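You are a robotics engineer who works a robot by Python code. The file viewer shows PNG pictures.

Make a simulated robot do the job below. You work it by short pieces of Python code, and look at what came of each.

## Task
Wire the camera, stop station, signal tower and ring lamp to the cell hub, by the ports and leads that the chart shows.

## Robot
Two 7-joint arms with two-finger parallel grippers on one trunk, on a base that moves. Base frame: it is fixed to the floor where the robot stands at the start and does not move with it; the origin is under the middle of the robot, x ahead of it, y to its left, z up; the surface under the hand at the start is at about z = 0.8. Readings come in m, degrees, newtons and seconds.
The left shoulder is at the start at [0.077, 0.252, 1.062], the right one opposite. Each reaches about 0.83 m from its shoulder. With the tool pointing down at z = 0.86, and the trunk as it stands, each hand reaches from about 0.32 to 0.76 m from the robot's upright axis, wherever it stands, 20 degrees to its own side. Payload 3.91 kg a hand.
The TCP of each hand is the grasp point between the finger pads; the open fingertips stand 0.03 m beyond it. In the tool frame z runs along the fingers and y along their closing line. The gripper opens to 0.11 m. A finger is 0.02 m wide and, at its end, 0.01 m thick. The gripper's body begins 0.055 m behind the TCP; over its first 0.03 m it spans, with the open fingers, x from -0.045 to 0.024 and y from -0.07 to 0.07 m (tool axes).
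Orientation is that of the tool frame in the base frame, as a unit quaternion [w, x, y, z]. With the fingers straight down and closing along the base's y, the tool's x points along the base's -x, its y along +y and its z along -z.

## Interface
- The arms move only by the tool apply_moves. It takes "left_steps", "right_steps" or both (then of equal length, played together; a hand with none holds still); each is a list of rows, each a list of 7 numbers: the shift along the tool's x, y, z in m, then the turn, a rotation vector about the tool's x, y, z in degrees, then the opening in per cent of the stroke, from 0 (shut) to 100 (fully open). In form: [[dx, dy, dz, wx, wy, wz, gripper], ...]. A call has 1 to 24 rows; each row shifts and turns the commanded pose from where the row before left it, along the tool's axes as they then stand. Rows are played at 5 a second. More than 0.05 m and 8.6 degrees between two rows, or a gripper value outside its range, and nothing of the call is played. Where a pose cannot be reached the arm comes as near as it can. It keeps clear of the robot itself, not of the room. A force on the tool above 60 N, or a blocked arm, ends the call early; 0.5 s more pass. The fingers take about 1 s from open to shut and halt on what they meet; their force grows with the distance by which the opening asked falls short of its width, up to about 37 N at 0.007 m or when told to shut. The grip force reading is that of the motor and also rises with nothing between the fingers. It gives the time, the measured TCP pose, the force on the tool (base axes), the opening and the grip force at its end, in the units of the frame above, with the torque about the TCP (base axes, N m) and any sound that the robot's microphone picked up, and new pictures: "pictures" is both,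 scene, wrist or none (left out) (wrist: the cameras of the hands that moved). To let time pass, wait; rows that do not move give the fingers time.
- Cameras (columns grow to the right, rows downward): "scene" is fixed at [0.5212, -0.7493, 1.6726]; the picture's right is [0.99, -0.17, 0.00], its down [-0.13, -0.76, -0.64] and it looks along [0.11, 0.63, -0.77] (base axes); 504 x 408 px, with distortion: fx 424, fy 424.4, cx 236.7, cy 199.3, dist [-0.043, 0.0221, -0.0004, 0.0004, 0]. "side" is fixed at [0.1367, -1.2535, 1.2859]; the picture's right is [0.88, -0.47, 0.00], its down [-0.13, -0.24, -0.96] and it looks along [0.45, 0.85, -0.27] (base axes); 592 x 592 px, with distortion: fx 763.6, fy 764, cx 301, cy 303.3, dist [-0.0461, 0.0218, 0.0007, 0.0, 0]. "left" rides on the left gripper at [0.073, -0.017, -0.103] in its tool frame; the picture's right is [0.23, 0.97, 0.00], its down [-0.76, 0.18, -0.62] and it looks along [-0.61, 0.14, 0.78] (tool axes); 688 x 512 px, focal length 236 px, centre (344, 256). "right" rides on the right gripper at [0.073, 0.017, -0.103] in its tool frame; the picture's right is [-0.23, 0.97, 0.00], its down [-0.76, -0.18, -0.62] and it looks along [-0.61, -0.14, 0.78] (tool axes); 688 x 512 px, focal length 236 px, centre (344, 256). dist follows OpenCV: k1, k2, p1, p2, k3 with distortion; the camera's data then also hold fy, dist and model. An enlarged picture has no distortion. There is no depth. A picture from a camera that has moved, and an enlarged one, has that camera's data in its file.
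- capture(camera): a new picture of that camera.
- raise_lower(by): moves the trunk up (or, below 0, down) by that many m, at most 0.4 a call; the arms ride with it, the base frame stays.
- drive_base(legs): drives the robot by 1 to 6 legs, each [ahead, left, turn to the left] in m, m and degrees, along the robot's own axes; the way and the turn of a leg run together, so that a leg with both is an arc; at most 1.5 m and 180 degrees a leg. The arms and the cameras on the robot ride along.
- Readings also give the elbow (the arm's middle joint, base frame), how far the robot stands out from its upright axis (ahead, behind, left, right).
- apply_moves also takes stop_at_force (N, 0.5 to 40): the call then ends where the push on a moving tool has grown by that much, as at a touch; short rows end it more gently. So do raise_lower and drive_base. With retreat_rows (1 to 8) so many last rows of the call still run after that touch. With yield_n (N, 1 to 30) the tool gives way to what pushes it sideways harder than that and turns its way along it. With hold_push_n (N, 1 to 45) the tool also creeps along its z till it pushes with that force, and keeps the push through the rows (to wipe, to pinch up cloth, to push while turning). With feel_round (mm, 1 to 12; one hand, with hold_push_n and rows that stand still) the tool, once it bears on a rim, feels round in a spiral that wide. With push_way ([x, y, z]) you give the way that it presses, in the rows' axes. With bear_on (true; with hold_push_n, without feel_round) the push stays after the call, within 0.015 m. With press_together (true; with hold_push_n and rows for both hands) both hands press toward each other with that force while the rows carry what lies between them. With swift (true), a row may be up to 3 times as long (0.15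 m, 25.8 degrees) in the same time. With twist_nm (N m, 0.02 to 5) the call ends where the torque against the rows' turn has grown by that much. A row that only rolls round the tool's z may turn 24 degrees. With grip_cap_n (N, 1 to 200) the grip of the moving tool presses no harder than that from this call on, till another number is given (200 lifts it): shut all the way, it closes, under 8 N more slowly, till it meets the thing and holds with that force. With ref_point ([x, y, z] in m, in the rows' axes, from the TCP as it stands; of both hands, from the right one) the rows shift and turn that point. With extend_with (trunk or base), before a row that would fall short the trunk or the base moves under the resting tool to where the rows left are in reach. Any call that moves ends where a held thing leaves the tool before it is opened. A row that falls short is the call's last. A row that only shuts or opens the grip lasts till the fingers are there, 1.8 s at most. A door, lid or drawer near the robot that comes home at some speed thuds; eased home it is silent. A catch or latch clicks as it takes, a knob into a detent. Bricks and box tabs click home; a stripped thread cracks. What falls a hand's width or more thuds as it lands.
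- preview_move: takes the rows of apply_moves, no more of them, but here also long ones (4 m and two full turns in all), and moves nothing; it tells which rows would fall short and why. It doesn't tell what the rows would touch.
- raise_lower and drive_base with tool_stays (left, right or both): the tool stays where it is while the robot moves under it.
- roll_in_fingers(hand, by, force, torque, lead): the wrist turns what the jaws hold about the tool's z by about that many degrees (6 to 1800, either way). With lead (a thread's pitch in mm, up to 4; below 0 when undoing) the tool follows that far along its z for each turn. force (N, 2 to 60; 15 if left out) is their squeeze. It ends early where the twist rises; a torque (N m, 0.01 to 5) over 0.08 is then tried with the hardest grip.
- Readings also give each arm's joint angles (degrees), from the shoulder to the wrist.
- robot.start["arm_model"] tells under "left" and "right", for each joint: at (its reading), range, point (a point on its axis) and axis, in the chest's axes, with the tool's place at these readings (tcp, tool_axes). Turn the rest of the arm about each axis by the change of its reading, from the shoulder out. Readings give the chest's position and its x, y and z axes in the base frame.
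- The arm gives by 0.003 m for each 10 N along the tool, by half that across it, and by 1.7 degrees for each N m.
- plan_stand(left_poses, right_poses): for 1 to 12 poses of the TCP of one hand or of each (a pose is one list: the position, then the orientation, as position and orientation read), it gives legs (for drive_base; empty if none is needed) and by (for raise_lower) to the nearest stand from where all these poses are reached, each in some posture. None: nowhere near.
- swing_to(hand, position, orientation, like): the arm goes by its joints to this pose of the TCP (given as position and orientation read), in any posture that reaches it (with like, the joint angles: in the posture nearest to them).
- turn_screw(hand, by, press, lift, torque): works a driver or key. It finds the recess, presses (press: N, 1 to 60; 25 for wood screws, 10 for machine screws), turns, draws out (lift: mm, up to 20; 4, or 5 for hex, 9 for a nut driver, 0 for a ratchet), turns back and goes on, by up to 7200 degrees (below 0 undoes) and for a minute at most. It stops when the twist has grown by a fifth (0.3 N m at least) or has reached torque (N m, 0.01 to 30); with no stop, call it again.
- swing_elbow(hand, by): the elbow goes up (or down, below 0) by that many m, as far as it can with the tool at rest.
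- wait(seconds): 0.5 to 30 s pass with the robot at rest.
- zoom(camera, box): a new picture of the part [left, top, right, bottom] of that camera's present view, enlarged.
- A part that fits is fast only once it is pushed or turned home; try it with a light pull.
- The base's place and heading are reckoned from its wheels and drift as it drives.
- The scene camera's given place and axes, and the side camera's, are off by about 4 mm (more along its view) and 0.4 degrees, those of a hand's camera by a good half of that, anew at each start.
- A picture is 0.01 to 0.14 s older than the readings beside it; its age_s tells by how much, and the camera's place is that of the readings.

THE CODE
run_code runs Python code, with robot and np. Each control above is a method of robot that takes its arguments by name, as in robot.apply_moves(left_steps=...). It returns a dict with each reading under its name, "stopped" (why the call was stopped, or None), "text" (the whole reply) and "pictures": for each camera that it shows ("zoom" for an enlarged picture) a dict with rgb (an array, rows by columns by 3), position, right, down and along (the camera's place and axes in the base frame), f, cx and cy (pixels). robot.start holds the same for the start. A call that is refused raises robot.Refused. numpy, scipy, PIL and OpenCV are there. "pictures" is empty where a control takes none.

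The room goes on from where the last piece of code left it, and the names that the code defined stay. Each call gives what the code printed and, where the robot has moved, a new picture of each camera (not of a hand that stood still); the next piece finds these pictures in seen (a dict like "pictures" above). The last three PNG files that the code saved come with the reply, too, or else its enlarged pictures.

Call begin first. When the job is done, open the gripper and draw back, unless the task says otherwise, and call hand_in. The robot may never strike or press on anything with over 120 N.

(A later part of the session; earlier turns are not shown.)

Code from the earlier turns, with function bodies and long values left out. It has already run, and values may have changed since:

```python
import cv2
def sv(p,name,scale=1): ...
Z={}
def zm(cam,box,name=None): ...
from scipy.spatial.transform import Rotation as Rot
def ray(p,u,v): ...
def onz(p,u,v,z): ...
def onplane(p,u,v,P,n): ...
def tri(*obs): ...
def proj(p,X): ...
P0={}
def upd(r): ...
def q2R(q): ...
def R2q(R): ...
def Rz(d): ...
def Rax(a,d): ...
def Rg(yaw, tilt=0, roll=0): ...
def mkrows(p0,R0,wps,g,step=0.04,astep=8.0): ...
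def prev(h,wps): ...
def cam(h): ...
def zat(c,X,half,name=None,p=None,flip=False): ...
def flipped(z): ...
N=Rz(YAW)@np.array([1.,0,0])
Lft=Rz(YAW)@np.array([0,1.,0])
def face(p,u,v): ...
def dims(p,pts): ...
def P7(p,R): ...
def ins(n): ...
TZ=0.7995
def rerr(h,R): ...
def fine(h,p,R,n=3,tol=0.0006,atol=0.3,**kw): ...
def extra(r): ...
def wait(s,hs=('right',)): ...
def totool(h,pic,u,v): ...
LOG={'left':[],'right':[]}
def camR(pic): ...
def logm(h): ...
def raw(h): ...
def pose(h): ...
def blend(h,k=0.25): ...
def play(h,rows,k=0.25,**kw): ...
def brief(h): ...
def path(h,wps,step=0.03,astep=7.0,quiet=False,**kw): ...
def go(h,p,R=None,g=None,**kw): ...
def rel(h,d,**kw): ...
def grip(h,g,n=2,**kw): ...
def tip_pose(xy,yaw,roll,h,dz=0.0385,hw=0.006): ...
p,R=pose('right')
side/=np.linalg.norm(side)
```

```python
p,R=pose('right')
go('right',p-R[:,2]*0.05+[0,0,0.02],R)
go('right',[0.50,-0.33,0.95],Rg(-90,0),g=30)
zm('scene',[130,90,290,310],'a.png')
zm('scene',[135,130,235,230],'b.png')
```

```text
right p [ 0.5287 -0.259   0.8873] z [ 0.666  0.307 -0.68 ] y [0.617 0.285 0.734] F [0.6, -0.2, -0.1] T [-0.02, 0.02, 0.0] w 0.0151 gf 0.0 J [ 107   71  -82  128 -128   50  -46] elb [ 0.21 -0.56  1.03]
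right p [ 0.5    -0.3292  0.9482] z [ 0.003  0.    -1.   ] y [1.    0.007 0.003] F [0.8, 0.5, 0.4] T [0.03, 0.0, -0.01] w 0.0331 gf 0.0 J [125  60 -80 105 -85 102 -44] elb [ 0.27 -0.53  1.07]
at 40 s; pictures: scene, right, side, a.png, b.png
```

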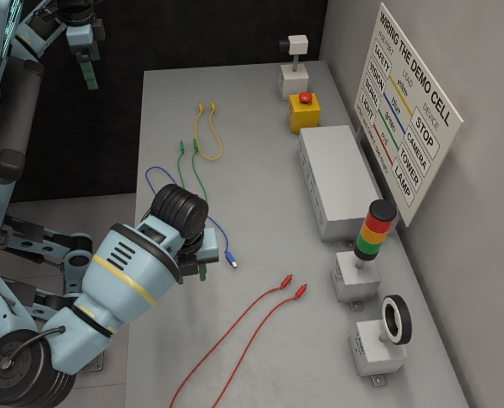

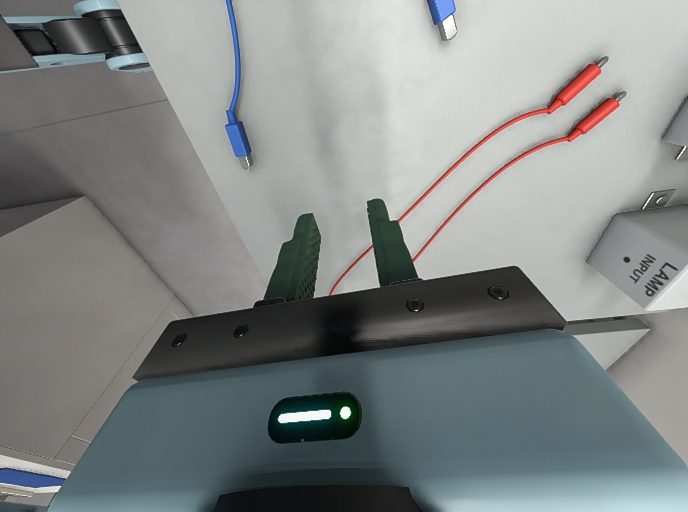

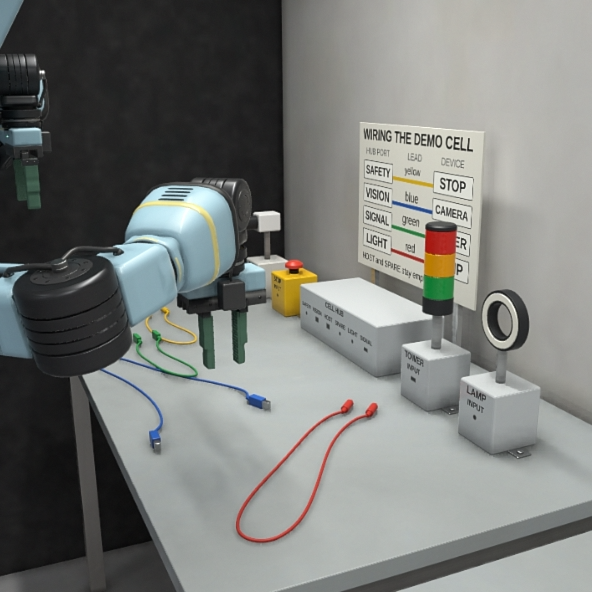

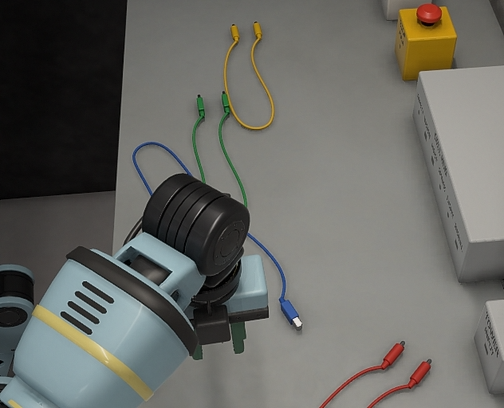

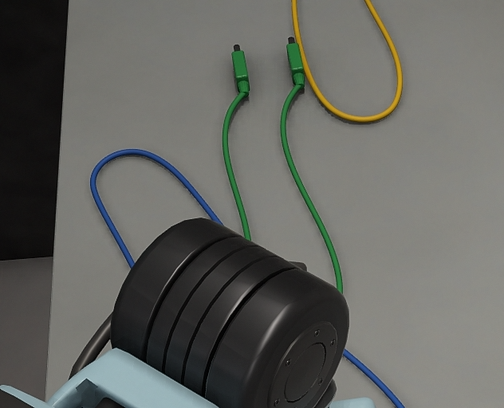

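```python
go('right',[0.41,-0.28,0.89],Rg(-97.5,0),g=26)
a=zat('right',np.array([0.4056,-0.2862,0.81]),50,'a.png',flip=True)
def colmask(rgb,col):
    hsv=cv2.cvtColor(np.asarray(rgb).astype(np.uint8),cv2.COLOR_RGB2HSV);H,S,V=[hsv[...,i].astype(int) for i in range(3)]
    if col=='blue': return (H>100)&(H<125)&(S>130)&(V>40)
    if col=='red': return ((H<8)|(H>172))&(S>120)&(V>50)
    if col=='yellow': return (H>15)&(H<32)&(S>140)&(V>60)
    if col=='green': return (H>55)&(H<85)&(S>140)&(V>50)
def quad(pic,pts,z):
    X=np.array([onz(pic,*q,z) for q in pts]); d=(X[0]+X[1]-X[2]-X[3])/2
    yaw=np.degrees(np.arctan2(d[1],d[0]))
    print('centre',X.mean(0),'yaw',yaw.round(1),[float(np.linalg.norm(X[i]-X[(i+1)%4]).round(4)) for i in range(4)]); return X.mean(0),yaw
```

```text
right p [ 0.41   -0.2809  0.8883] z [-0.    -0.006 -1.   ] y [ 0.992 -0.126  0.   ] F [0.3, -0.3, -0.2] T [-0.01, 0.01, 0.02] w 0.0278 gf 0.0 J [118  65 -82 128 -89  94 -19] elb [ 0.24 -0.54  1.05]
at 41 s; pictures: scene, right, side, a.png
```

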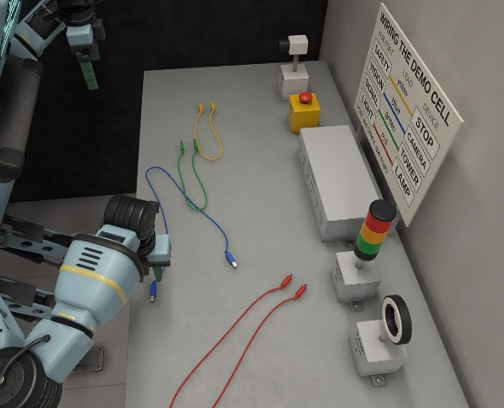

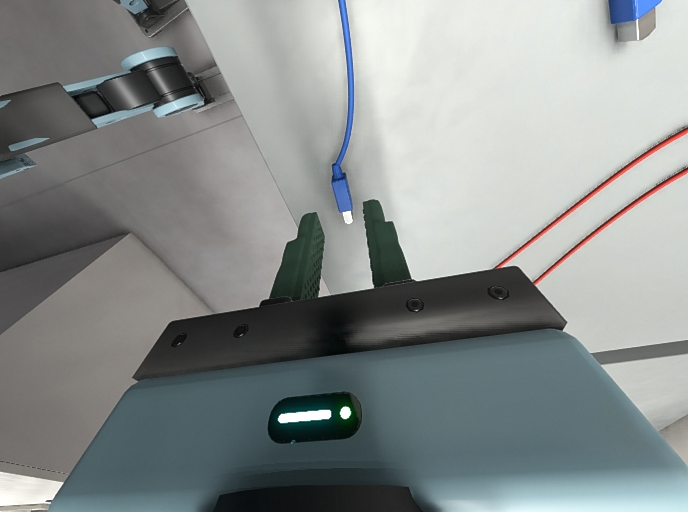

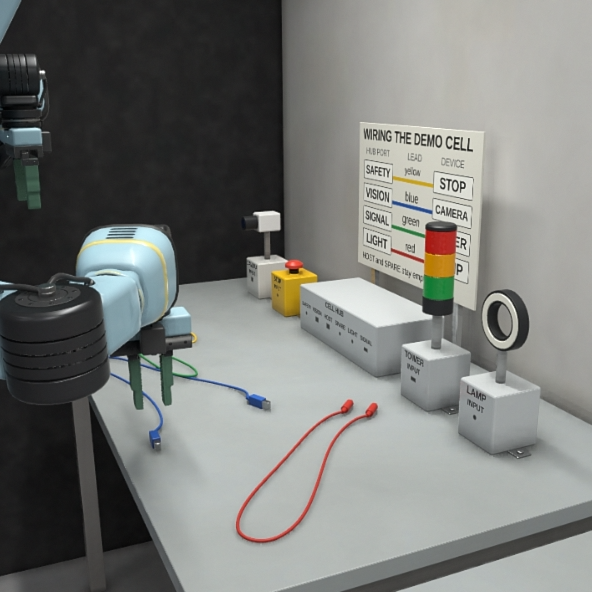

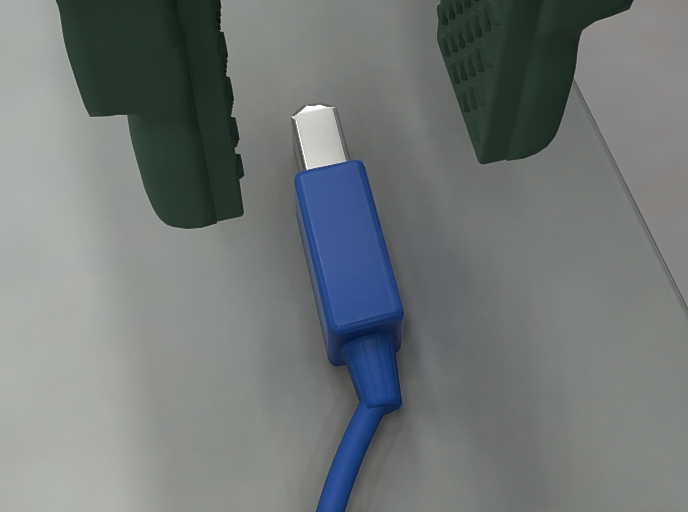

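```python
c,yaw=quad(a,[(296,173),(364,160),(403,315),(333,329)],0.8145)
LATC={'right':0.0015,'left':0.0}
R=Rg(yaw,0); t=np.array([c[0],c[1],0.834])+R[:,1]*LATC['right']
go('right',t,R,step=0.015)
grip('right',0,3,grip_cap_n=20)
rel('right',[0,0,0.012])
go('right',[0.515,-0.265,0.846],Rg(-75,0),step=0.02)
rel('right',[0,0,-0.012],step=0.004)
grip('right',24,3)
rel('right',[0,0,0.08])
```

```text
centre [ 0.4047 -0.2862  0.8145] yaw -97.8 [0.0113, 0.0266, 0.0107, 0.0265]
right p [ 0.4049 -0.2869  0.8333] z [ 0.002 -0.006 -1.   ] y [ 0.991 -0.134  0.003] F [-0.1, 0.3, -0.1] T [-0.02, 0.01, 0.0] w 0.0278 gf 0.0 J [111  66 -86 128 -97  89 -20] elb [ 0.24 -0.55  1.04]
right p [ 0.4064 -0.2863  0.8343] z [ 0.     0.003 -1.   ] y [ 0.991 -0.131 -0.   ] F [0.0, -0.6, 0.3] T [-0.03, 0.0, -0.01] w 0.0109 gf 17.7 J [115  66 -88 129 -96  88 -20] elb [ 0.24 -0.54  1.04]
right p [ 0.405  -0.2863  0.8462] z [ 0.  0. -1.] y [ 0.991 -0.131  0.   ] F [0.1, -0.4, 0.1] T [-0.02, -0.02, 0.0] w 0.0109 gf 17.7 J [116  66 -87 129 -94  89 -20] elb [ 0.24 -0.55  1.04]
right p [ 0.5154 -0.2632  0.8465] z [-0.003 -0.    -1.   ] y [ 0.967  0.257 -0.003] F [0.8, -0.3, -0.3] T [0.01, 0.0, -0.01] w 0.0109 gf 17.4 J [117  51 -87 104 -93  90 -52] elb [ 0.31 -0.49  1.04]
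right p [ 0.5151 -0.2654  0.8352] z [ 0.  0. -1.] y [0.967 0.255 0.   ] F [-0.1, -0.4, 0.1] T [-0.02, 0.01, -0.02] w 0.0109 gf 17.7 J [116  51 -88 104 -94  88 -52] elb [ 0.31 -0.49  1.04]
right p [ 0.515  -0.2654  0.8351] z [ 0.  0. -1.] y [0.967 0.255 0.   ] F [0.9, -0.2, 0.1] T [-0.02, -0.03, 0.02] w 0.0261 gf 0.1 J [116  51 -88 104 -94  88 -52] elb [ 0.31 -0.49  1.04]
right p [ 0.5156 -0.2641  0.9136] z [ 0.  0. -1.] y [0.967 0.255 0.   ] F [-0.5, 0.0, -0.4] T [-0.01, 0.0, -0.03] w 0.0261 gf 0.1 J [123  51 -83 104 -88  97 -51] elb [ 0.31 -0.49  1.07]
at 49 s; pictures: scene, right, side
```

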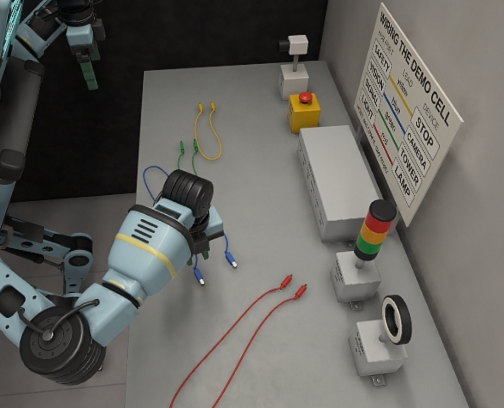

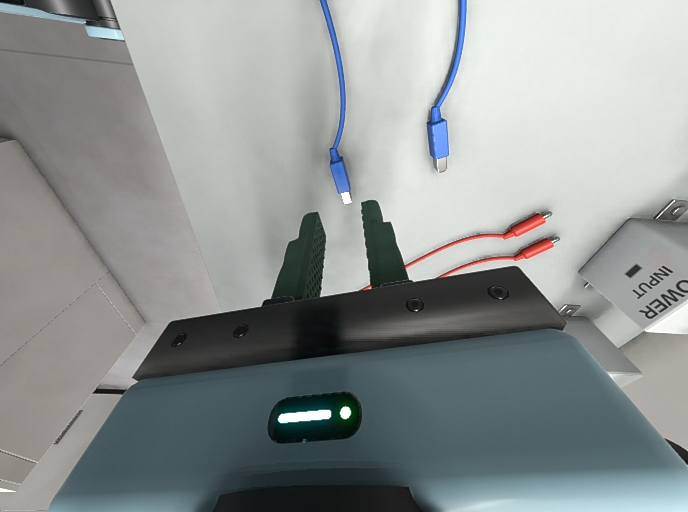

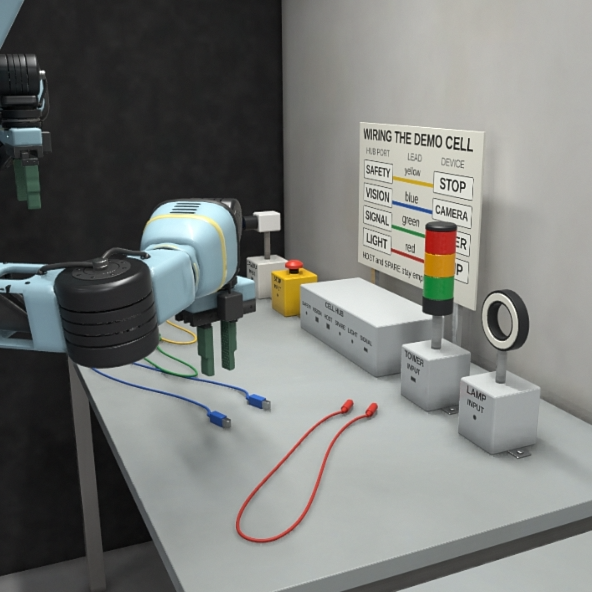

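```python
go('right',[0.47,-0.28,1.0],Rg(-30,0))
r=upd(robot.drive_base(legs=[[0.17,0,0]])); print(r['text'])
CMD={h:raw(h) for h in ('left','right')}
```

```text
right p [ 0.4704 -0.283   1.0003] z [ 0.001  0.002 -1.   ] y [0.5   0.866 0.002] F [-0.5, -0.6, -0.6] T [-0.02, 0.0, -0.01] w 0.0261 gf 0.1 J [132  56 -78 110 -78 106 -93] elb [ 0.29 -0.51  1.1 ]
time: 53.3
left_position: [0.4996, 0.1548, 1.1216]
left_orientation: [0.0, 0.001, 1.0, 0.001]
left_force: [-0.3, -0.5, -0.1]
left_wrist_torque: [0.0, 0.03, -0.02]
left_width: 0.1102
left_gripper_force: 0.0
left_joint angles: [147.6, 38.3, -67.0, 120.2, 128.9, -110.3, 93.3]
left_elbow: [0.4947, 0.4386, 1.1869]
right_position: [0.638, -0.28, 1.0012]
right_orientation: [0.0, 0.259, 0.966, 0.001]
right_force: [-1.5, 0.1, -0.3]
right_wrist_torque: [0.01, -0.04, -0.01]
right_width: 0.0261
right_gripper_force: 0.0
right_joint angles: [131.6, 55.7, -77.9, 110.3, -78.0, 106.3, -93.0]
right_elbow: [0.4524, -0.5097, 1.0979]
trunk travel left (down, up): [-0.321, 0.194]
robot x, y, heading: [0.1673, -0.0003, -0.4]
stands out: [0.521, 0.313, 0.51, 0.582]
chest position: [0.2296, -0.0002, 1.069]
chest axes: [[0.8437, -0.0011, -0.5368], [0.0013, 1.0, 0.0], [0.5368, -0.0007, 0.8437]]
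at 53 s; pictures: scene, right, left, side
```

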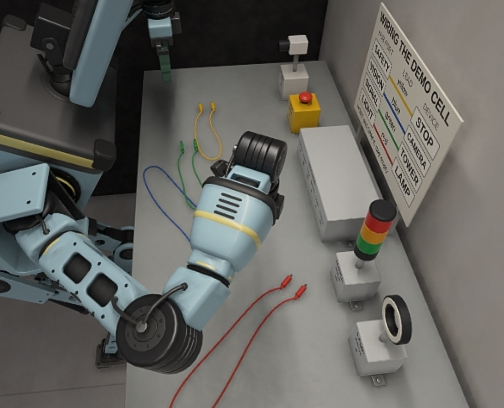

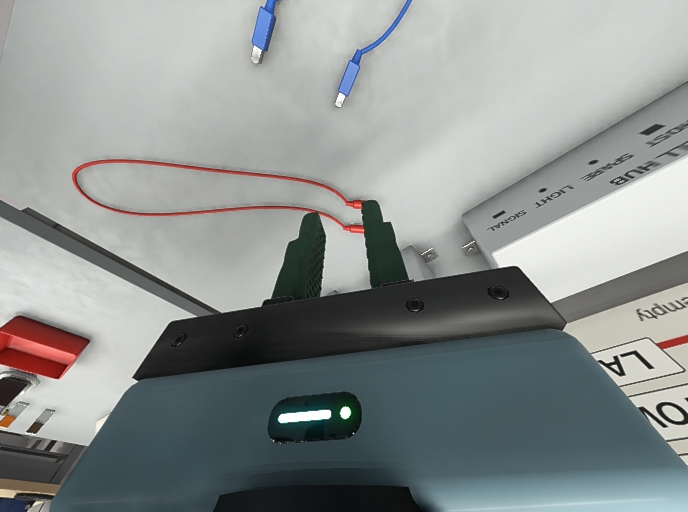

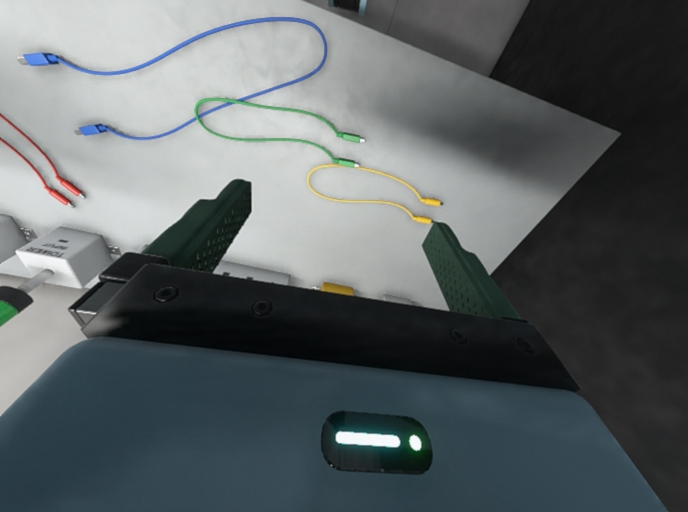

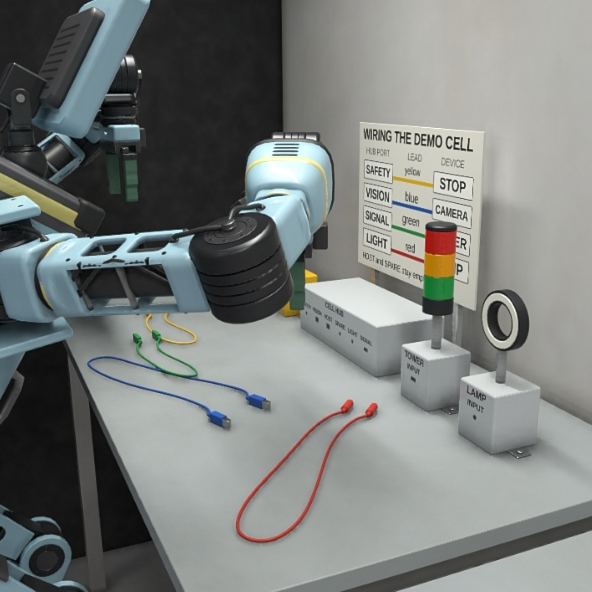

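```python
zm('left',[180,70,300,160],'a.png')
def findport(c,name,half=30,pic=None,X=None):
    X=P0[name] if X is None else X
    pic=pic or cam(c); u,v=proj(pic,X);H,W=pic['rgb'].shape[:2]
    if not(20<u<W-20 and 20<v<H-20) or (X-pic['position'])@pic['along']<0.03: return None
    z=zat(c,X,43,p=pic); g=cv2.cvtColor(z['rgb'].astype(np.uint8),cv2.COLOR_RGB2HSV)[...,2].astype(float); g=cv2.GaussianBlur(g,(0,0),1.0)
    u,v=proj(z,X); dist=(X-z['position'])@z['along']; s=z['f']/dist
    yy,xx=np.mgrid[:g.shape[0],:g.shape[1]]; win=(xx-u)**2+(yy-v)**2<(0.014*s)**2
    if win.sum()<50: return None
    bg=np.median(g[win]); lo=np.percentile(g[win],1); m=g<lo+0.35*(bg-lo)
    n,lab,st,ce=cv2.connectedComponentsWithStats(m.astype(np.uint8)); best=None
    for i in range(1,n):
        pts=np.argwhere(lab==i)[:,::-1]
        if st[i,4]<30: continue
        d=np.hypot(*(ce[i]-[u,v]))/s
        if d>0.009: continue
        sol=st[i,4]/max(1,cv2.contourArea(cv2.convexHull(pts.astype(np.int32))))
        bx=cv2.convexHull(pts.astype(np.int32))[:,0]; F=np.array([onplane(z,*q,X,N) for q in bx]); w=np.ptp(F@Lft);hh=np.ptp(F[:,2])
        ex={'VISION':(.013,.009),'HOST':(.013,.009),'CAMERA':(.013,.009),'SIGNAL':(.0136,.0057),'TOWER':(.0136,.0057)}.get(name,(.007,.007))
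        if sol>0.9 and abs(w-ex[0])<0.0018 and abs(hh-ex[1])<0.0018 and (best is None or d<best[0]): best=(d,ce[i])
    if best is None: return None
    zz={k:v for k,v in z.items() if k!='rgb'}
    return zz,float(best[1][0]),float(best[1][1])
OBS={'left':[],'right':[]}; VID=[0]
def survey(h,names):
    pic=logm(h); VID[0]+=1; got=[]
    for n in names:
        o=findport(h,n,pic=pic)
        if o: OBS[h].append((VID[0],n,*o)); got.append(n)
    print('  seen',got)
go('right',[0.55,-0.40,1.02],Rg(-30,0))
LN=['CAMERA','STOP','SAFETY','VISION','HOST','SPARE','LIGHT','SIGNAL']
go('left',[0.62,0.22,0.98],Rg(0,25))
for p,R in [([0.72,0.30,0.90],Rg(0,30)),([0.74,0.15,0.89],Rg(-4,25))]:
    go('left',p,R); survey('left',LN)
zm('left',[0,0,688,512],'b.png')
```

```text
right p [ 0.551  -0.3989  1.02  ] z [ 0.001  0.002 -1.   ] y [0.5   0.866 0.002] F [-0.3, -0.7, -0.3] T [-0.01, 0.02, 0.04] w 0.0261 gf 0.0 J [ 132   80  -71  120  -73  113 -106] elb [ 0.33 -0.58  1.08]
left p [0.6197 0.2193 0.9784] z [ 0.424 -0.003 -0.906] y [ 0.004  1.    -0.001] F [0.0, 0.6, -0.6] T [-0.01, -0.03, -0.01] w 0.1102 gf 0.2 J [133  56 -82 134  81 -92  77] elb [0.45 0.51 1.1 ]
left p [0.7206 0.2999 0.8992] z [ 0.5   -0.001 -0.866] y [-0.001  1.    -0.002] F [-0.4, -0.7, 0.0] T [0.0, 0.06, -0.01] w 0.1102 gf 0.0 J [120  63 -87 118  65 -75  58] elb [0.43 0.54 1.06]
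  seen ['CAMERA', 'STOP']
left p [0.7408 0.1506 0.8898] z [ 0.421 -0.024 -0.907] y [0.068 0.998 0.005] F [0.0, -0.2, -1.3] T [0.02, -0.01, -0.01] w 0.1102 gf 0.0 J [122  38 -89 108  67 -82  68] elb [0.53 0.43 1.05]
  seen ['CAMERA', 'STOP', 'SAFETY']
at 60 s; pictures: scene, right, left, side, a.png, b.png
```

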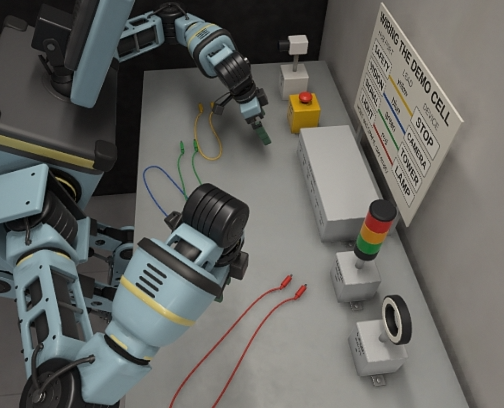

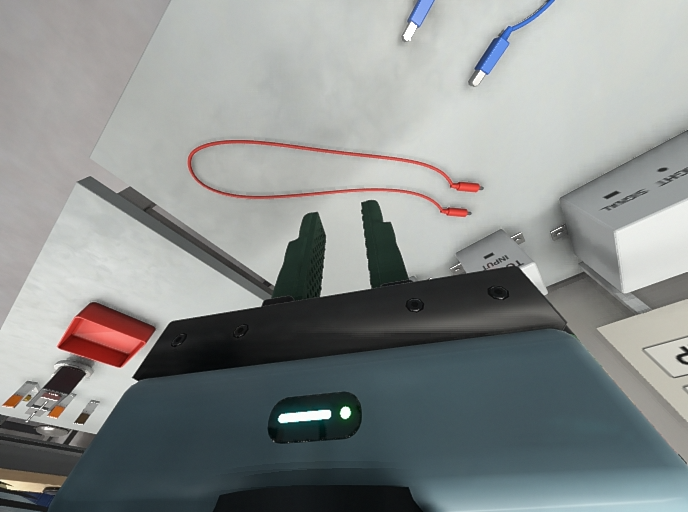

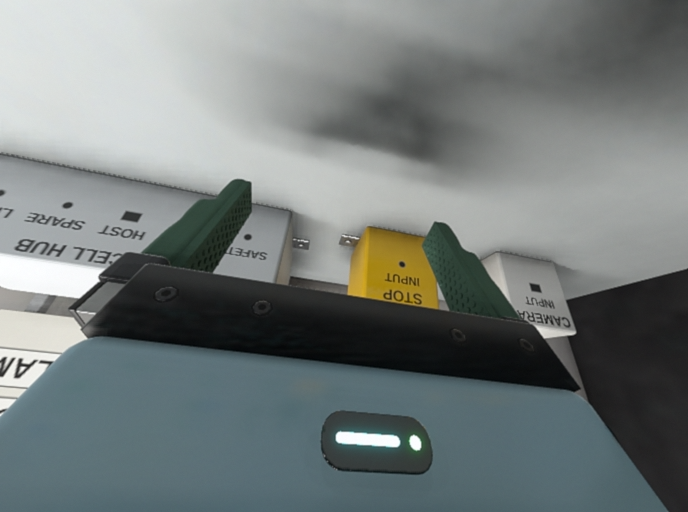

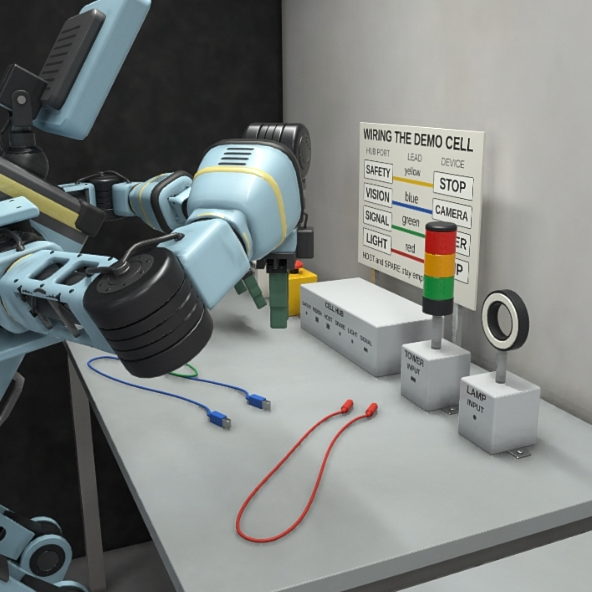

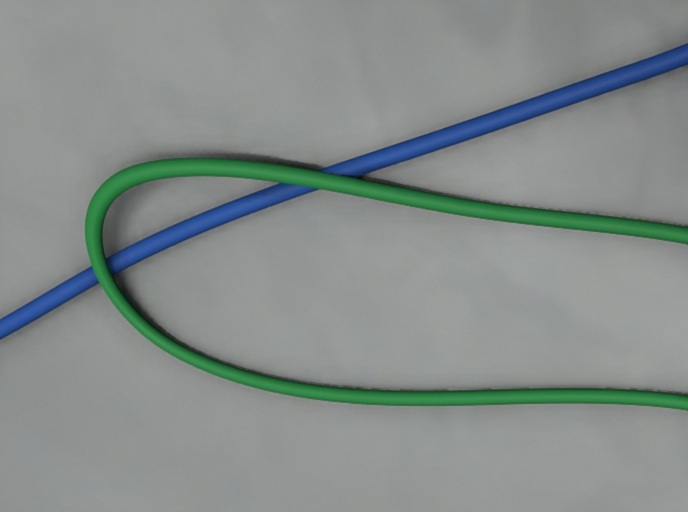

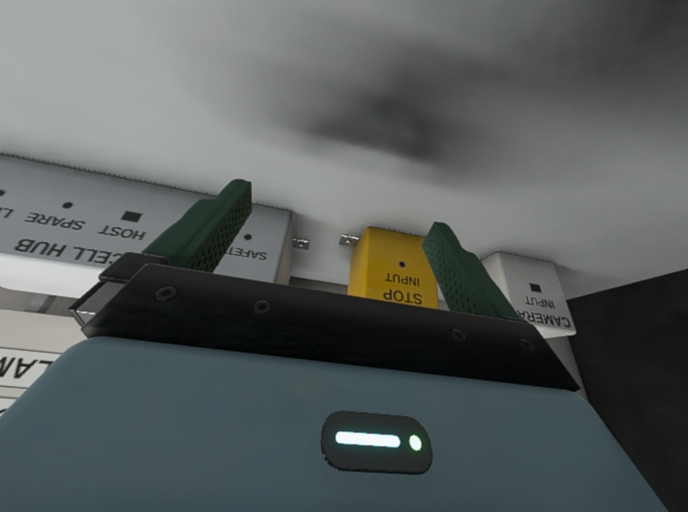

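```python
for p,R in [([0.76,0.05,0.89],Rg(-4,25)),([0.76,0.06,0.89],Rg(-40,20)),([0.76,0.02,0.90],Rg(35,10)),([0.76,0.12,0.90],Rg(0,10,-30)),([0.75,0.18,0.89],Rg(30,40)),([0.76,0.25,0.89],Rg(-35,15)),([0.76,0.30,0.89],Rg(10,15,25)),([0.78,0.36,0.885],Rg(-4,22)),([0.77,0.37,0.90],Rg(-35,30,-20)),([0.77,0.22,0.885],Rg(-4,22)),([0.76,0.02,0.885],Rg(-4,22))]:
    go('left',p,R,quiet=True); survey('left',LN)
from scipy.optimize import least_squares
def corr(pic,d):
    q=dict(pic);Rc=camR(pic);Rn=Rc@Rot.from_rotvec(d[3:6]).as_matrix()
    q['position']=pic['position']+Rc@d[:3];q['right'],q['down'],q['along']=Rn[:,0],Rn[:,1],Rn[:,2];return q
def calib(hands):
    names=sorted({o[1] for h in hands for o in OBS[h]}); vids=sorted({o[0] for h in hands for o in OBS[h]})
    nn=len(names);nh=len(hands)
    def unpack(x): return x[:3*nn].reshape(nn,3),x[3*nn:3*nn+6*nh].reshape(nh,6),x[3*nn+6*nh:].reshape(-1,6)
    def res(x):
        P,D,V=unpack(x);out=[]
        for ih,h in enumerate(hands):
            for vid,n,z,u,v in OBS[h]:
                q=corr(z,D[ih]+V[vids.index(vid)]); out+=list((proj(q,P[names.index(n)])-[u,v])/1.2)
            out+=list(D[ih,:3]/0.002)+list(D[ih,3:]/np.radians(0.25))
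        out+=list((V[:,:3]/0.0006).ravel())+list((V[:,3:]/np.radians(0.12)).ravel())
        out+=list(((P-[P0[n] for n in names])/0.02).ravel())
        return np.array(out)
    x0=np.concatenate([np.array([P0[n] for n in names]).ravel(),np.zeros(6*nh+6*len(vids))])
    s=least_squares(res,x0,x_scale=1e-3);P,D,V=unpack(s.x);cov=np.sqrt(np.diag(np.linalg.inv(s.jac.T@s.jac)))
    print('chi2/n',2*s.cost/(len(s.fun)-len(x0)))
    for i,n in enumerate(names): print(n,P[i],(cov[3*i:3*i+3]*1000).round(1),sum(o[1]==n for h in hands for o in OBS[h]))
    for ih,h in enumerate(hands): print(h,'d mm',(D[ih,:3]*1000).round(1),'deg',np.degrees(D[ih,3:]).round(2),'sd',(cov[3*nn+6*ih:3*nn+6*ih+3]*1000).round(1))
    return {n:P[i] for i,n in enumerate(names)},{h:D[i] for i,h in enumerate(hands)}
PP,DC=calib(['left'])
print(np.mean([l[0] for l in LOG['left']],0))
```

```text
seen ['STOP', 'SAFETY', 'VISION', 'SPARE']
  seen ['SAFETY', 'VISION', 'HOST', 'SPARE']
  seen ['SAFETY', 'VISION', 'SPARE']
  seen ['SAFETY', 'VISION', 'SPARE', 'LIGHT', 'SIGNAL']
  seen ['CAMERA', 'STOP']
  seen ['CAMERA', 'STOP']
  seen ['CAMERA']
  seen ['CAMERA']
  seen ['CAMERA', 'STOP', 'SIGNAL']
  seen ['CAMERA', 'STOP']
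  seen ['STOP', 'SAFETY', 'VISION', 'HOST']
chi2/n 0.4973179269683836
CAMERA [0.8563 0.3794 0.8405] [0.9 0.8 0.9] 8
HOST [ 0.8317 -0.0338  0.8389] [1.1 0.9 1.2] 2
LIGHT [ 0.8254 -0.1338  0.8387] [ 8.6 16.2  8.1] 1
SAFETY [0.8378 0.0661 0.8392] [0.7 0.7 1. ] 6
SIGNAL [ 0.8207 -0.1802  0.8401] [1.8 3.8 2. ] 2
SPARE [ 0.8286 -0.0839  0.8388] [1.  0.9 1.3] 4
STOP [0.8467 0.2204 0.8399] [0.6 0.8 0.9] 8
VISION [0.8349 0.0162 0.839 ] [0.8 0.7 1.1] 5
left d mm [-0.5 -0.7  4.1] deg [-0.08 -0.09  0.15] sd [0.9 0.9 0.7]
[ 0.0729 -0.0169 -0.1011]
at 82 s; pictures: scene, left, side, 242_zoom.png, 243_zoom.png, 244_zoom.png
```

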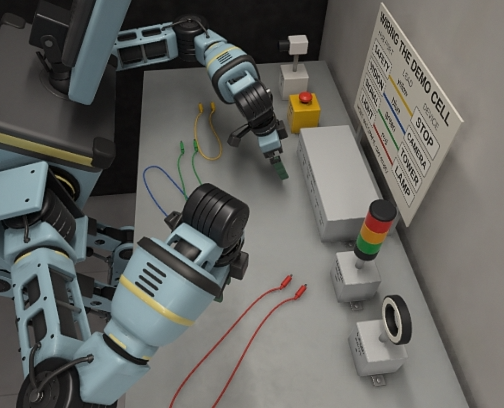

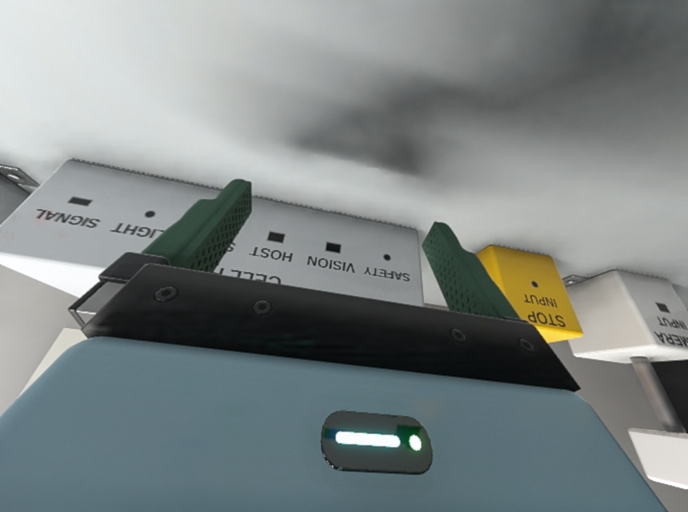

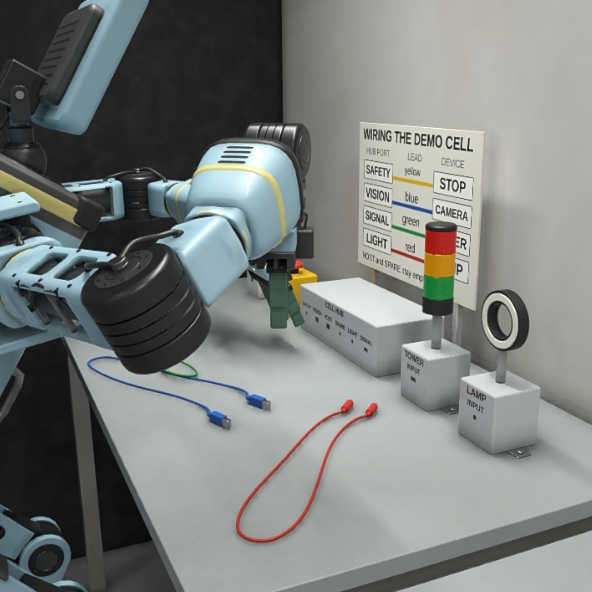

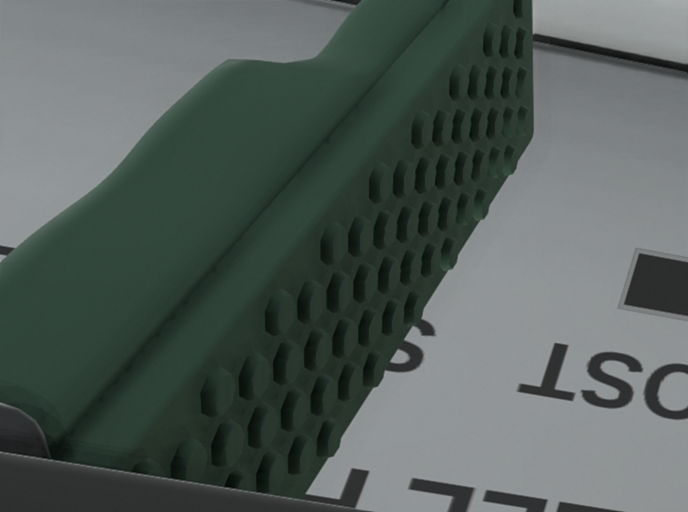

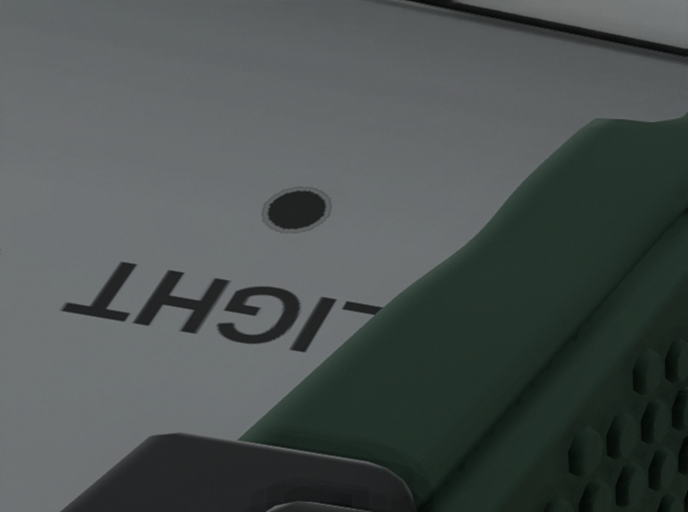

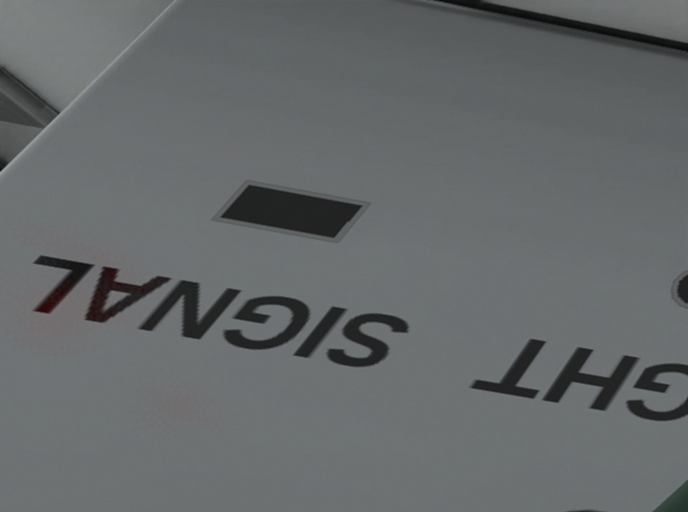

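```python
for n in P0: P0[n]=PP.get(n,P0[n]+[-0.005,-0.002,-0.002]).copy()
P0['SIGNAL']=np.array([0.8222,-0.1837,0.839])
go('left',[0.64,0.33,0.96],Rg(0,15))
RN=['VISION','HOST','SPARE','LIGHT','SIGNAL','TOWER','LAMP']
go('right',[0.66,-0.35,0.95],Rg(-4,22),g=100)
for p,R in [([0.72,-0.48,0.885],Rg(-4,22)),([0.71,-0.45,0.90],Rg(-35,15)),([0.70,-0.46,0.90],Rg(25,30)),([0.72,-0.34,0.885],Rg(-4,22)),([0.71,-0.33,0.90],Rg(0,15,28)),([0.72,-0.27,0.90],Rg(-40,30)),([0.73,-0.24,0.90],Rg(30,10)),([0.745,-0.17,0.885],Rg(-4,22)),([0.74,-0.14,0.90],Rg(0,15,-25)),([0.75,-0.10,0.89],Rg(35,35)),([0.75,-0.03,0.89],Rg(-25,15)),([0.75,-0.05,0.89],Rg(0,25))]:
    go('right',p,R,quiet=True); survey('right',RN)
PP,DC=calib(['right'])
PP,DC=calib(['left','right'])
print(np.mean([l[0] for l in LOG['right']],0))
sv(cam('right'),'a.png')
```

```text
left p [0.6391 0.3292 0.9599] z [ 0.258  0.002 -0.966] y [0.002 1.    0.002] F [0.3, 0.6, 0.4] T [0.0, 0.02, 0.01] w 0.1102 gf 0.0 J [132  70 -87 122  88 -90  52] elb [0.38 0.56 1.09]
right p [ 0.6622 -0.3498  0.9479] z [ 0.374 -0.028 -0.927] y [ 0.068  0.998 -0.003] F [-0.5, 0.0, -0.1] T [0.02, 0.0, 0.02] w 0.1102 gf 0.1 J [ 123   72  -79  122 -101   87 -126] elb [ 0.37 -0.56  1.07]
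  seen ['TOWER', 'LAMP']
  seen ['TOWER', 'LAMP']
  >> right hand out of reach, approached as far as the arm can: row 9 (row 9: joint 7 at its end (1 is at the shoulder); short by 0.002 m and 7.0 degrees)
  (pose differs from command by mm [1.5 1.5 0.3] deg 9.2 )
  seen ['VISION', 'HOST', 'SPARE', 'LIGHT', 'SIGNAL', 'TOWER', 'LAMP']
  seen ['LIGHT', 'SIGNAL', 'TOWER']
  seen ['VISION', 'HOST', 'SPARE', 'LIGHT', 'TOWER']
  seen ['LIGHT', 'SIGNAL', 'TOWER', 'LAMP']
  seen ['SIGNAL', 'TOWER']
  seen ['VISION', 'HOST', 'LIGHT', 'SIGNAL', 'LAMP']
  seen ['VISION', 'SPARE', 'LIGHT', 'SIGNAL', 'TOWER', 'LAMP']
  seen ['VISION', 'HOST', 'SPARE', 'LIGHT', 'SIGNAL']
  seen ['HOST', 'SPARE', 'LIGHT', 'SIGNAL']
  seen ['VISION', 'HOST', 'SPARE', 'LIGHT', 'TOWER']
chi2/n 0.3025917251368589
HOST [ 0.8309 -0.0339  0.8425] [0.8 0.6 1. ] 6
LAMP [ 0.8024 -0.4981  0.8421] [1.  0.7 1. ] 6
LIGHT [ 0.8247 -0.1336  0.8424] [0.6 0.6 0.9] 9
SIGNAL [ 0.8217 -0.1834  0.8423] [0.6 0.6 0.9] 8
SPARE [ 0.8278 -0.0837  0.8424] [0.7 0.6 1. ] 6
TOWER [ 0.8121 -0.3381  0.8422] [0.7 0.6 0.9] 9
VISION [0.8338 0.0158 0.8426] [1.  0.7 1.1] 6
right d mm [ 0.7 -0.9 -2.6] deg [0.01 0.14 0.09] sd [0.5 0.8 0.6]
chi2/n 0.42010702234434577
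CAMERA [0.8566 0.3794 0.8413] [0.8 0.6 0.8] 8
HOST [ 0.8314 -0.0339  0.8407] [0.5 0.5 0.6] 8
LAMP [ 0.802  -0.4979  0.841 ] [0.9 0.6 0.9] 6
LIGHT [ 0.825  -0.1337  0.8408] [0.5 0.5 0.6] 10
SAFETY [0.8376 0.0659 0.8407] [0.6 0.5 0.7] 6
SIGNAL [ 0.8218 -0.1836  0.8408] [0.5 0.5 0.6] 10
SPARE [ 0.8281 -0.0838  0.8407] [0.5 0.5 0.6] 10
STOP [0.847  0.2202 0.8409] [0.5 0.6 0.7] 8
TOWER [ 0.8119 -0.3382  0.8409] [0.6 0.5 0.7] 9
VISION [0.8345 0.016  0.8407] [0.5 0.5 0.7] 11
left d mm [-0.7  0.3  3.5] deg [-0.07 -0.13  0.07] sd [0.6 0.7 0.5]
right d mm [ 1.  -2.  -1.9] deg [0.03 0.05 0.07] sd [0.5 0.7 0.5]
[ 0.0729  0.0164 -0.1042]
at 109 s; pictures: scene, right, left, side, a.png
```

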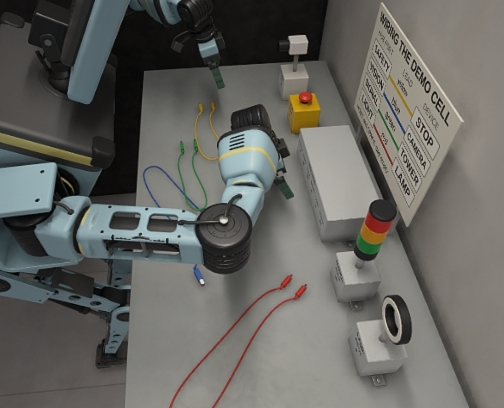

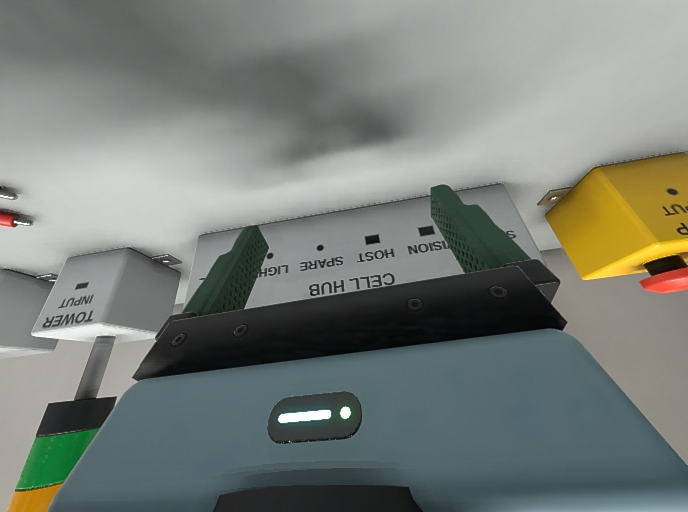

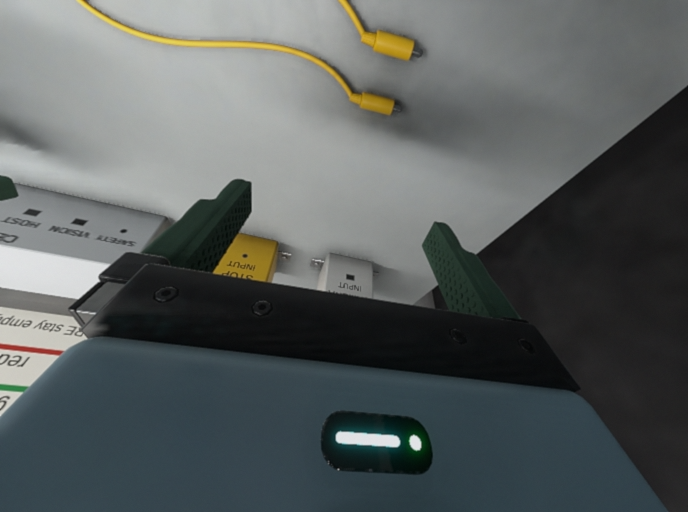

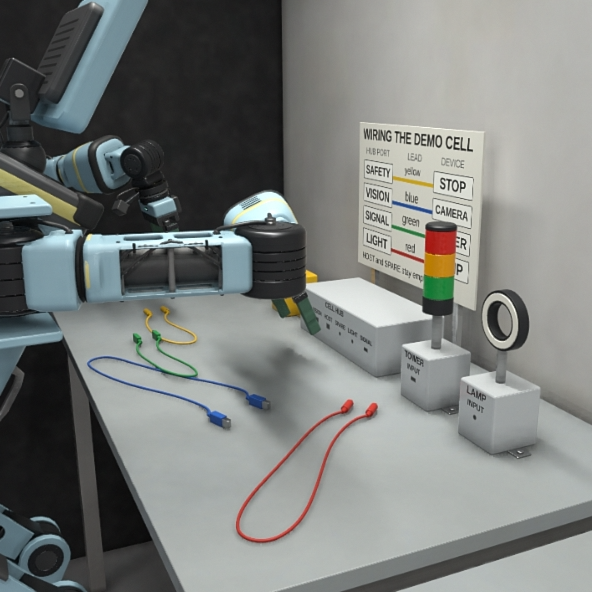

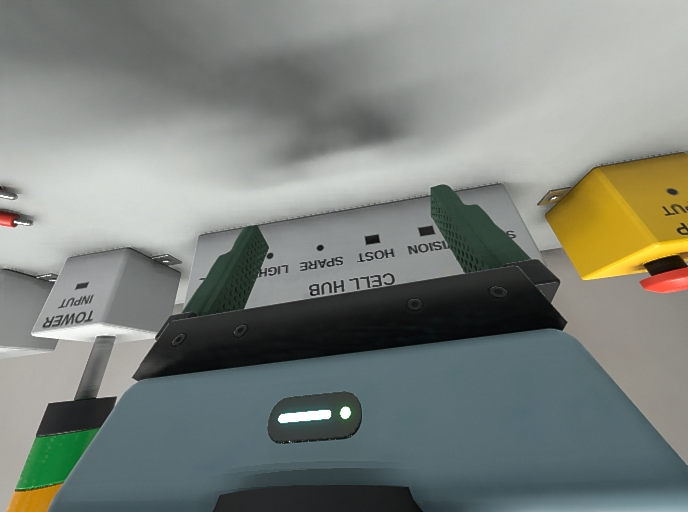

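```python
PORT={k:v.copy() for k,v in PP.items()}; YAW=-3.56; N=Rz(YAW)@np.array([1.,0,0]); Lft=Rz(YAW)@np.array([0,1.,0])
def cam(h):
    p=robot.capture(camera=h)['pictures'][h]
    return corr(p,DC[h]) if h in DC else p
def zm(c,box,name=None):
    p=robot.zoom(camera=c,box=[int(b) for b in box])['pictures']['zoom']
    if c in DC: p=corr(p,DC[c])
    if name: sv(p,name); Z[name]=p
    return p
go('right',[0.60,-0.06,0.93],Rg(-50,0),g=25)
a=zat('right',np.array([0.55,-0.01,0.803]),130,'a.png',flip=True)
```

```text
right p [ 0.6006 -0.0598  0.9303] z [-0.004  0.002 -1.   ] y [ 0.768  0.641 -0.002] F [0.5, 0.2, -0.4] T [0.0, 0.02, 0.02] w 0.0552 gf 0.0 J [124  24 -81 112 -85  98 -42] elb [ 0.56 -0.37  1.07]
at 111 s; pictures: scene, right, side, a.png
```

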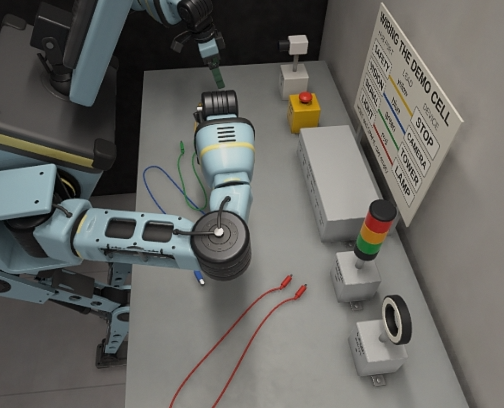

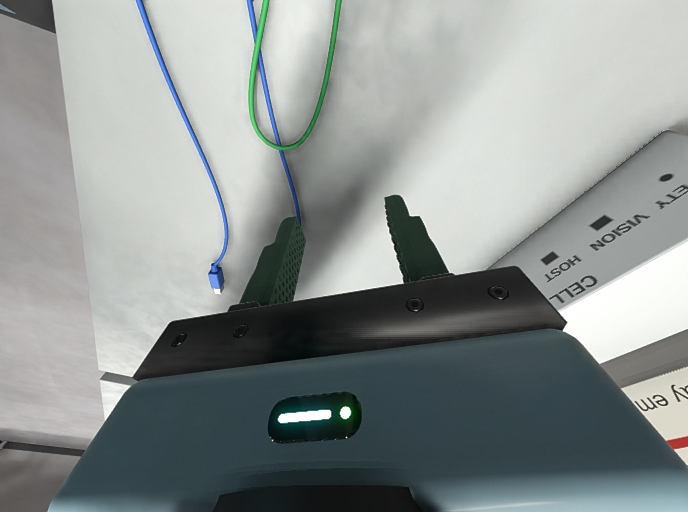

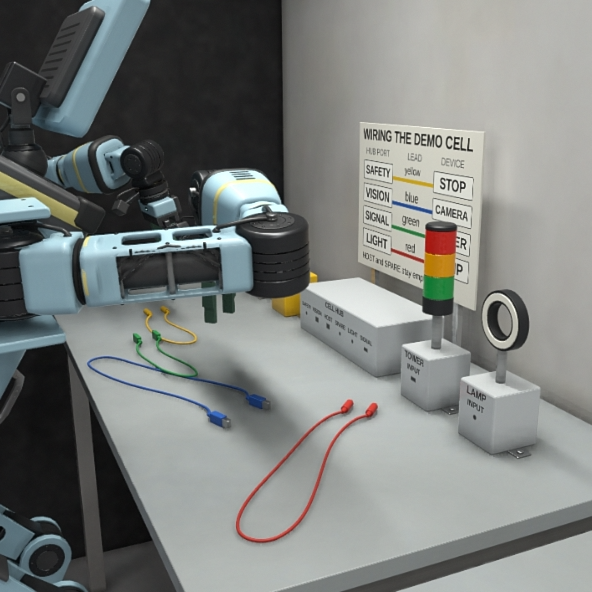

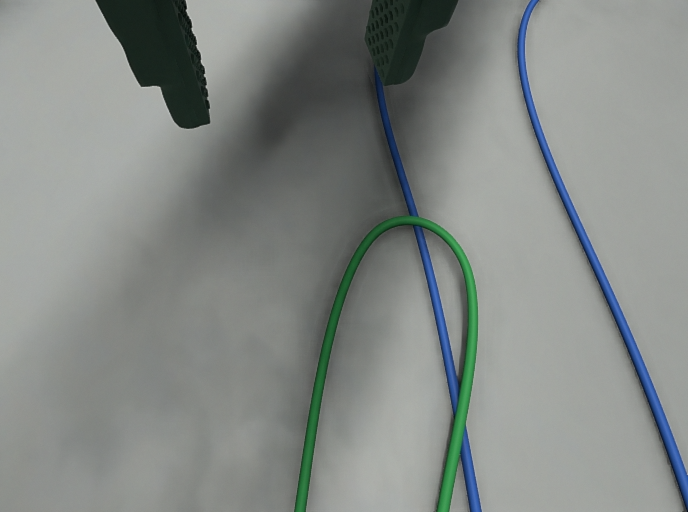

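```python
g1=onz(a,322,370,0.803);g2=onz(a,350,272,0.803);gc=onz(a,334,315,0.803);d=g2-g1;yaw=np.degrees(np.arctan2(d[1],d[0]));print(gc,yaw)
R=Rg(yaw,0)
go('right',[gc[0],gc[1],0.86],R,g=18)
go('right',[gc[0],gc[1],0.8305],R,step=0.006,stop_at_force=3)
grip('right',0,3,grip_cap_n=10)
rel('right',[0,0,0.03],step=0.015)
a=zat('right',np.array([gc[0],gc[1],0.83]),130,'a.png',flip=True)
```

```text
[ 0.5569 -0.0167  0.803 ] -85.5213028683442
right p [ 0.5561 -0.0167  0.8586] z [-0.004 -0.002 -1.   ] y [ 0.997  0.081 -0.004] F [0.3, 0.6, 0.0] T [-0.01, 0.0, 0.02] w 0.0199 gf 0.0 J [118  18 -88 116 -93  93   4] elb [ 0.57 -0.33  1.04]
right p [ 0.5565 -0.0166  0.8313] z [-0.004 -0.002 -1.   ] y [ 0.997  0.081 -0.004] F [0.2, 0.4, 0.4] T [0.0, 0.01, 0.02] w 0.0199 gf 0.0 J [116  18 -90 116 -97  91   3] elb [ 0.57 -0.32  1.02]
right p [ 0.5567 -0.0167  0.8314] z [-0.004 -0.002 -1.   ] y [ 0.997  0.081 -0.004] F [0.3, 0.2, -0.3] T [-0.01, -0.02, 0.0] w 0.0031 gf 12.8 J [116  18 -90 116 -97  91   3] elb [ 0.57 -0.32  1.02]
right p [ 0.5566 -0.0171  0.8601] z [-0.004 -0.002 -1.   ] y [ 0.997  0.081 -0.004] F [0.0, 0.4, -0.8] T [0.04, -0.01, -0.01] w 0.0031 gf 12.8 J [118  18 -88 116 -93  93   4] elb [ 0.57 -0.32  1.04]
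at 118 s; pictures: scene, right, side, a.png
```

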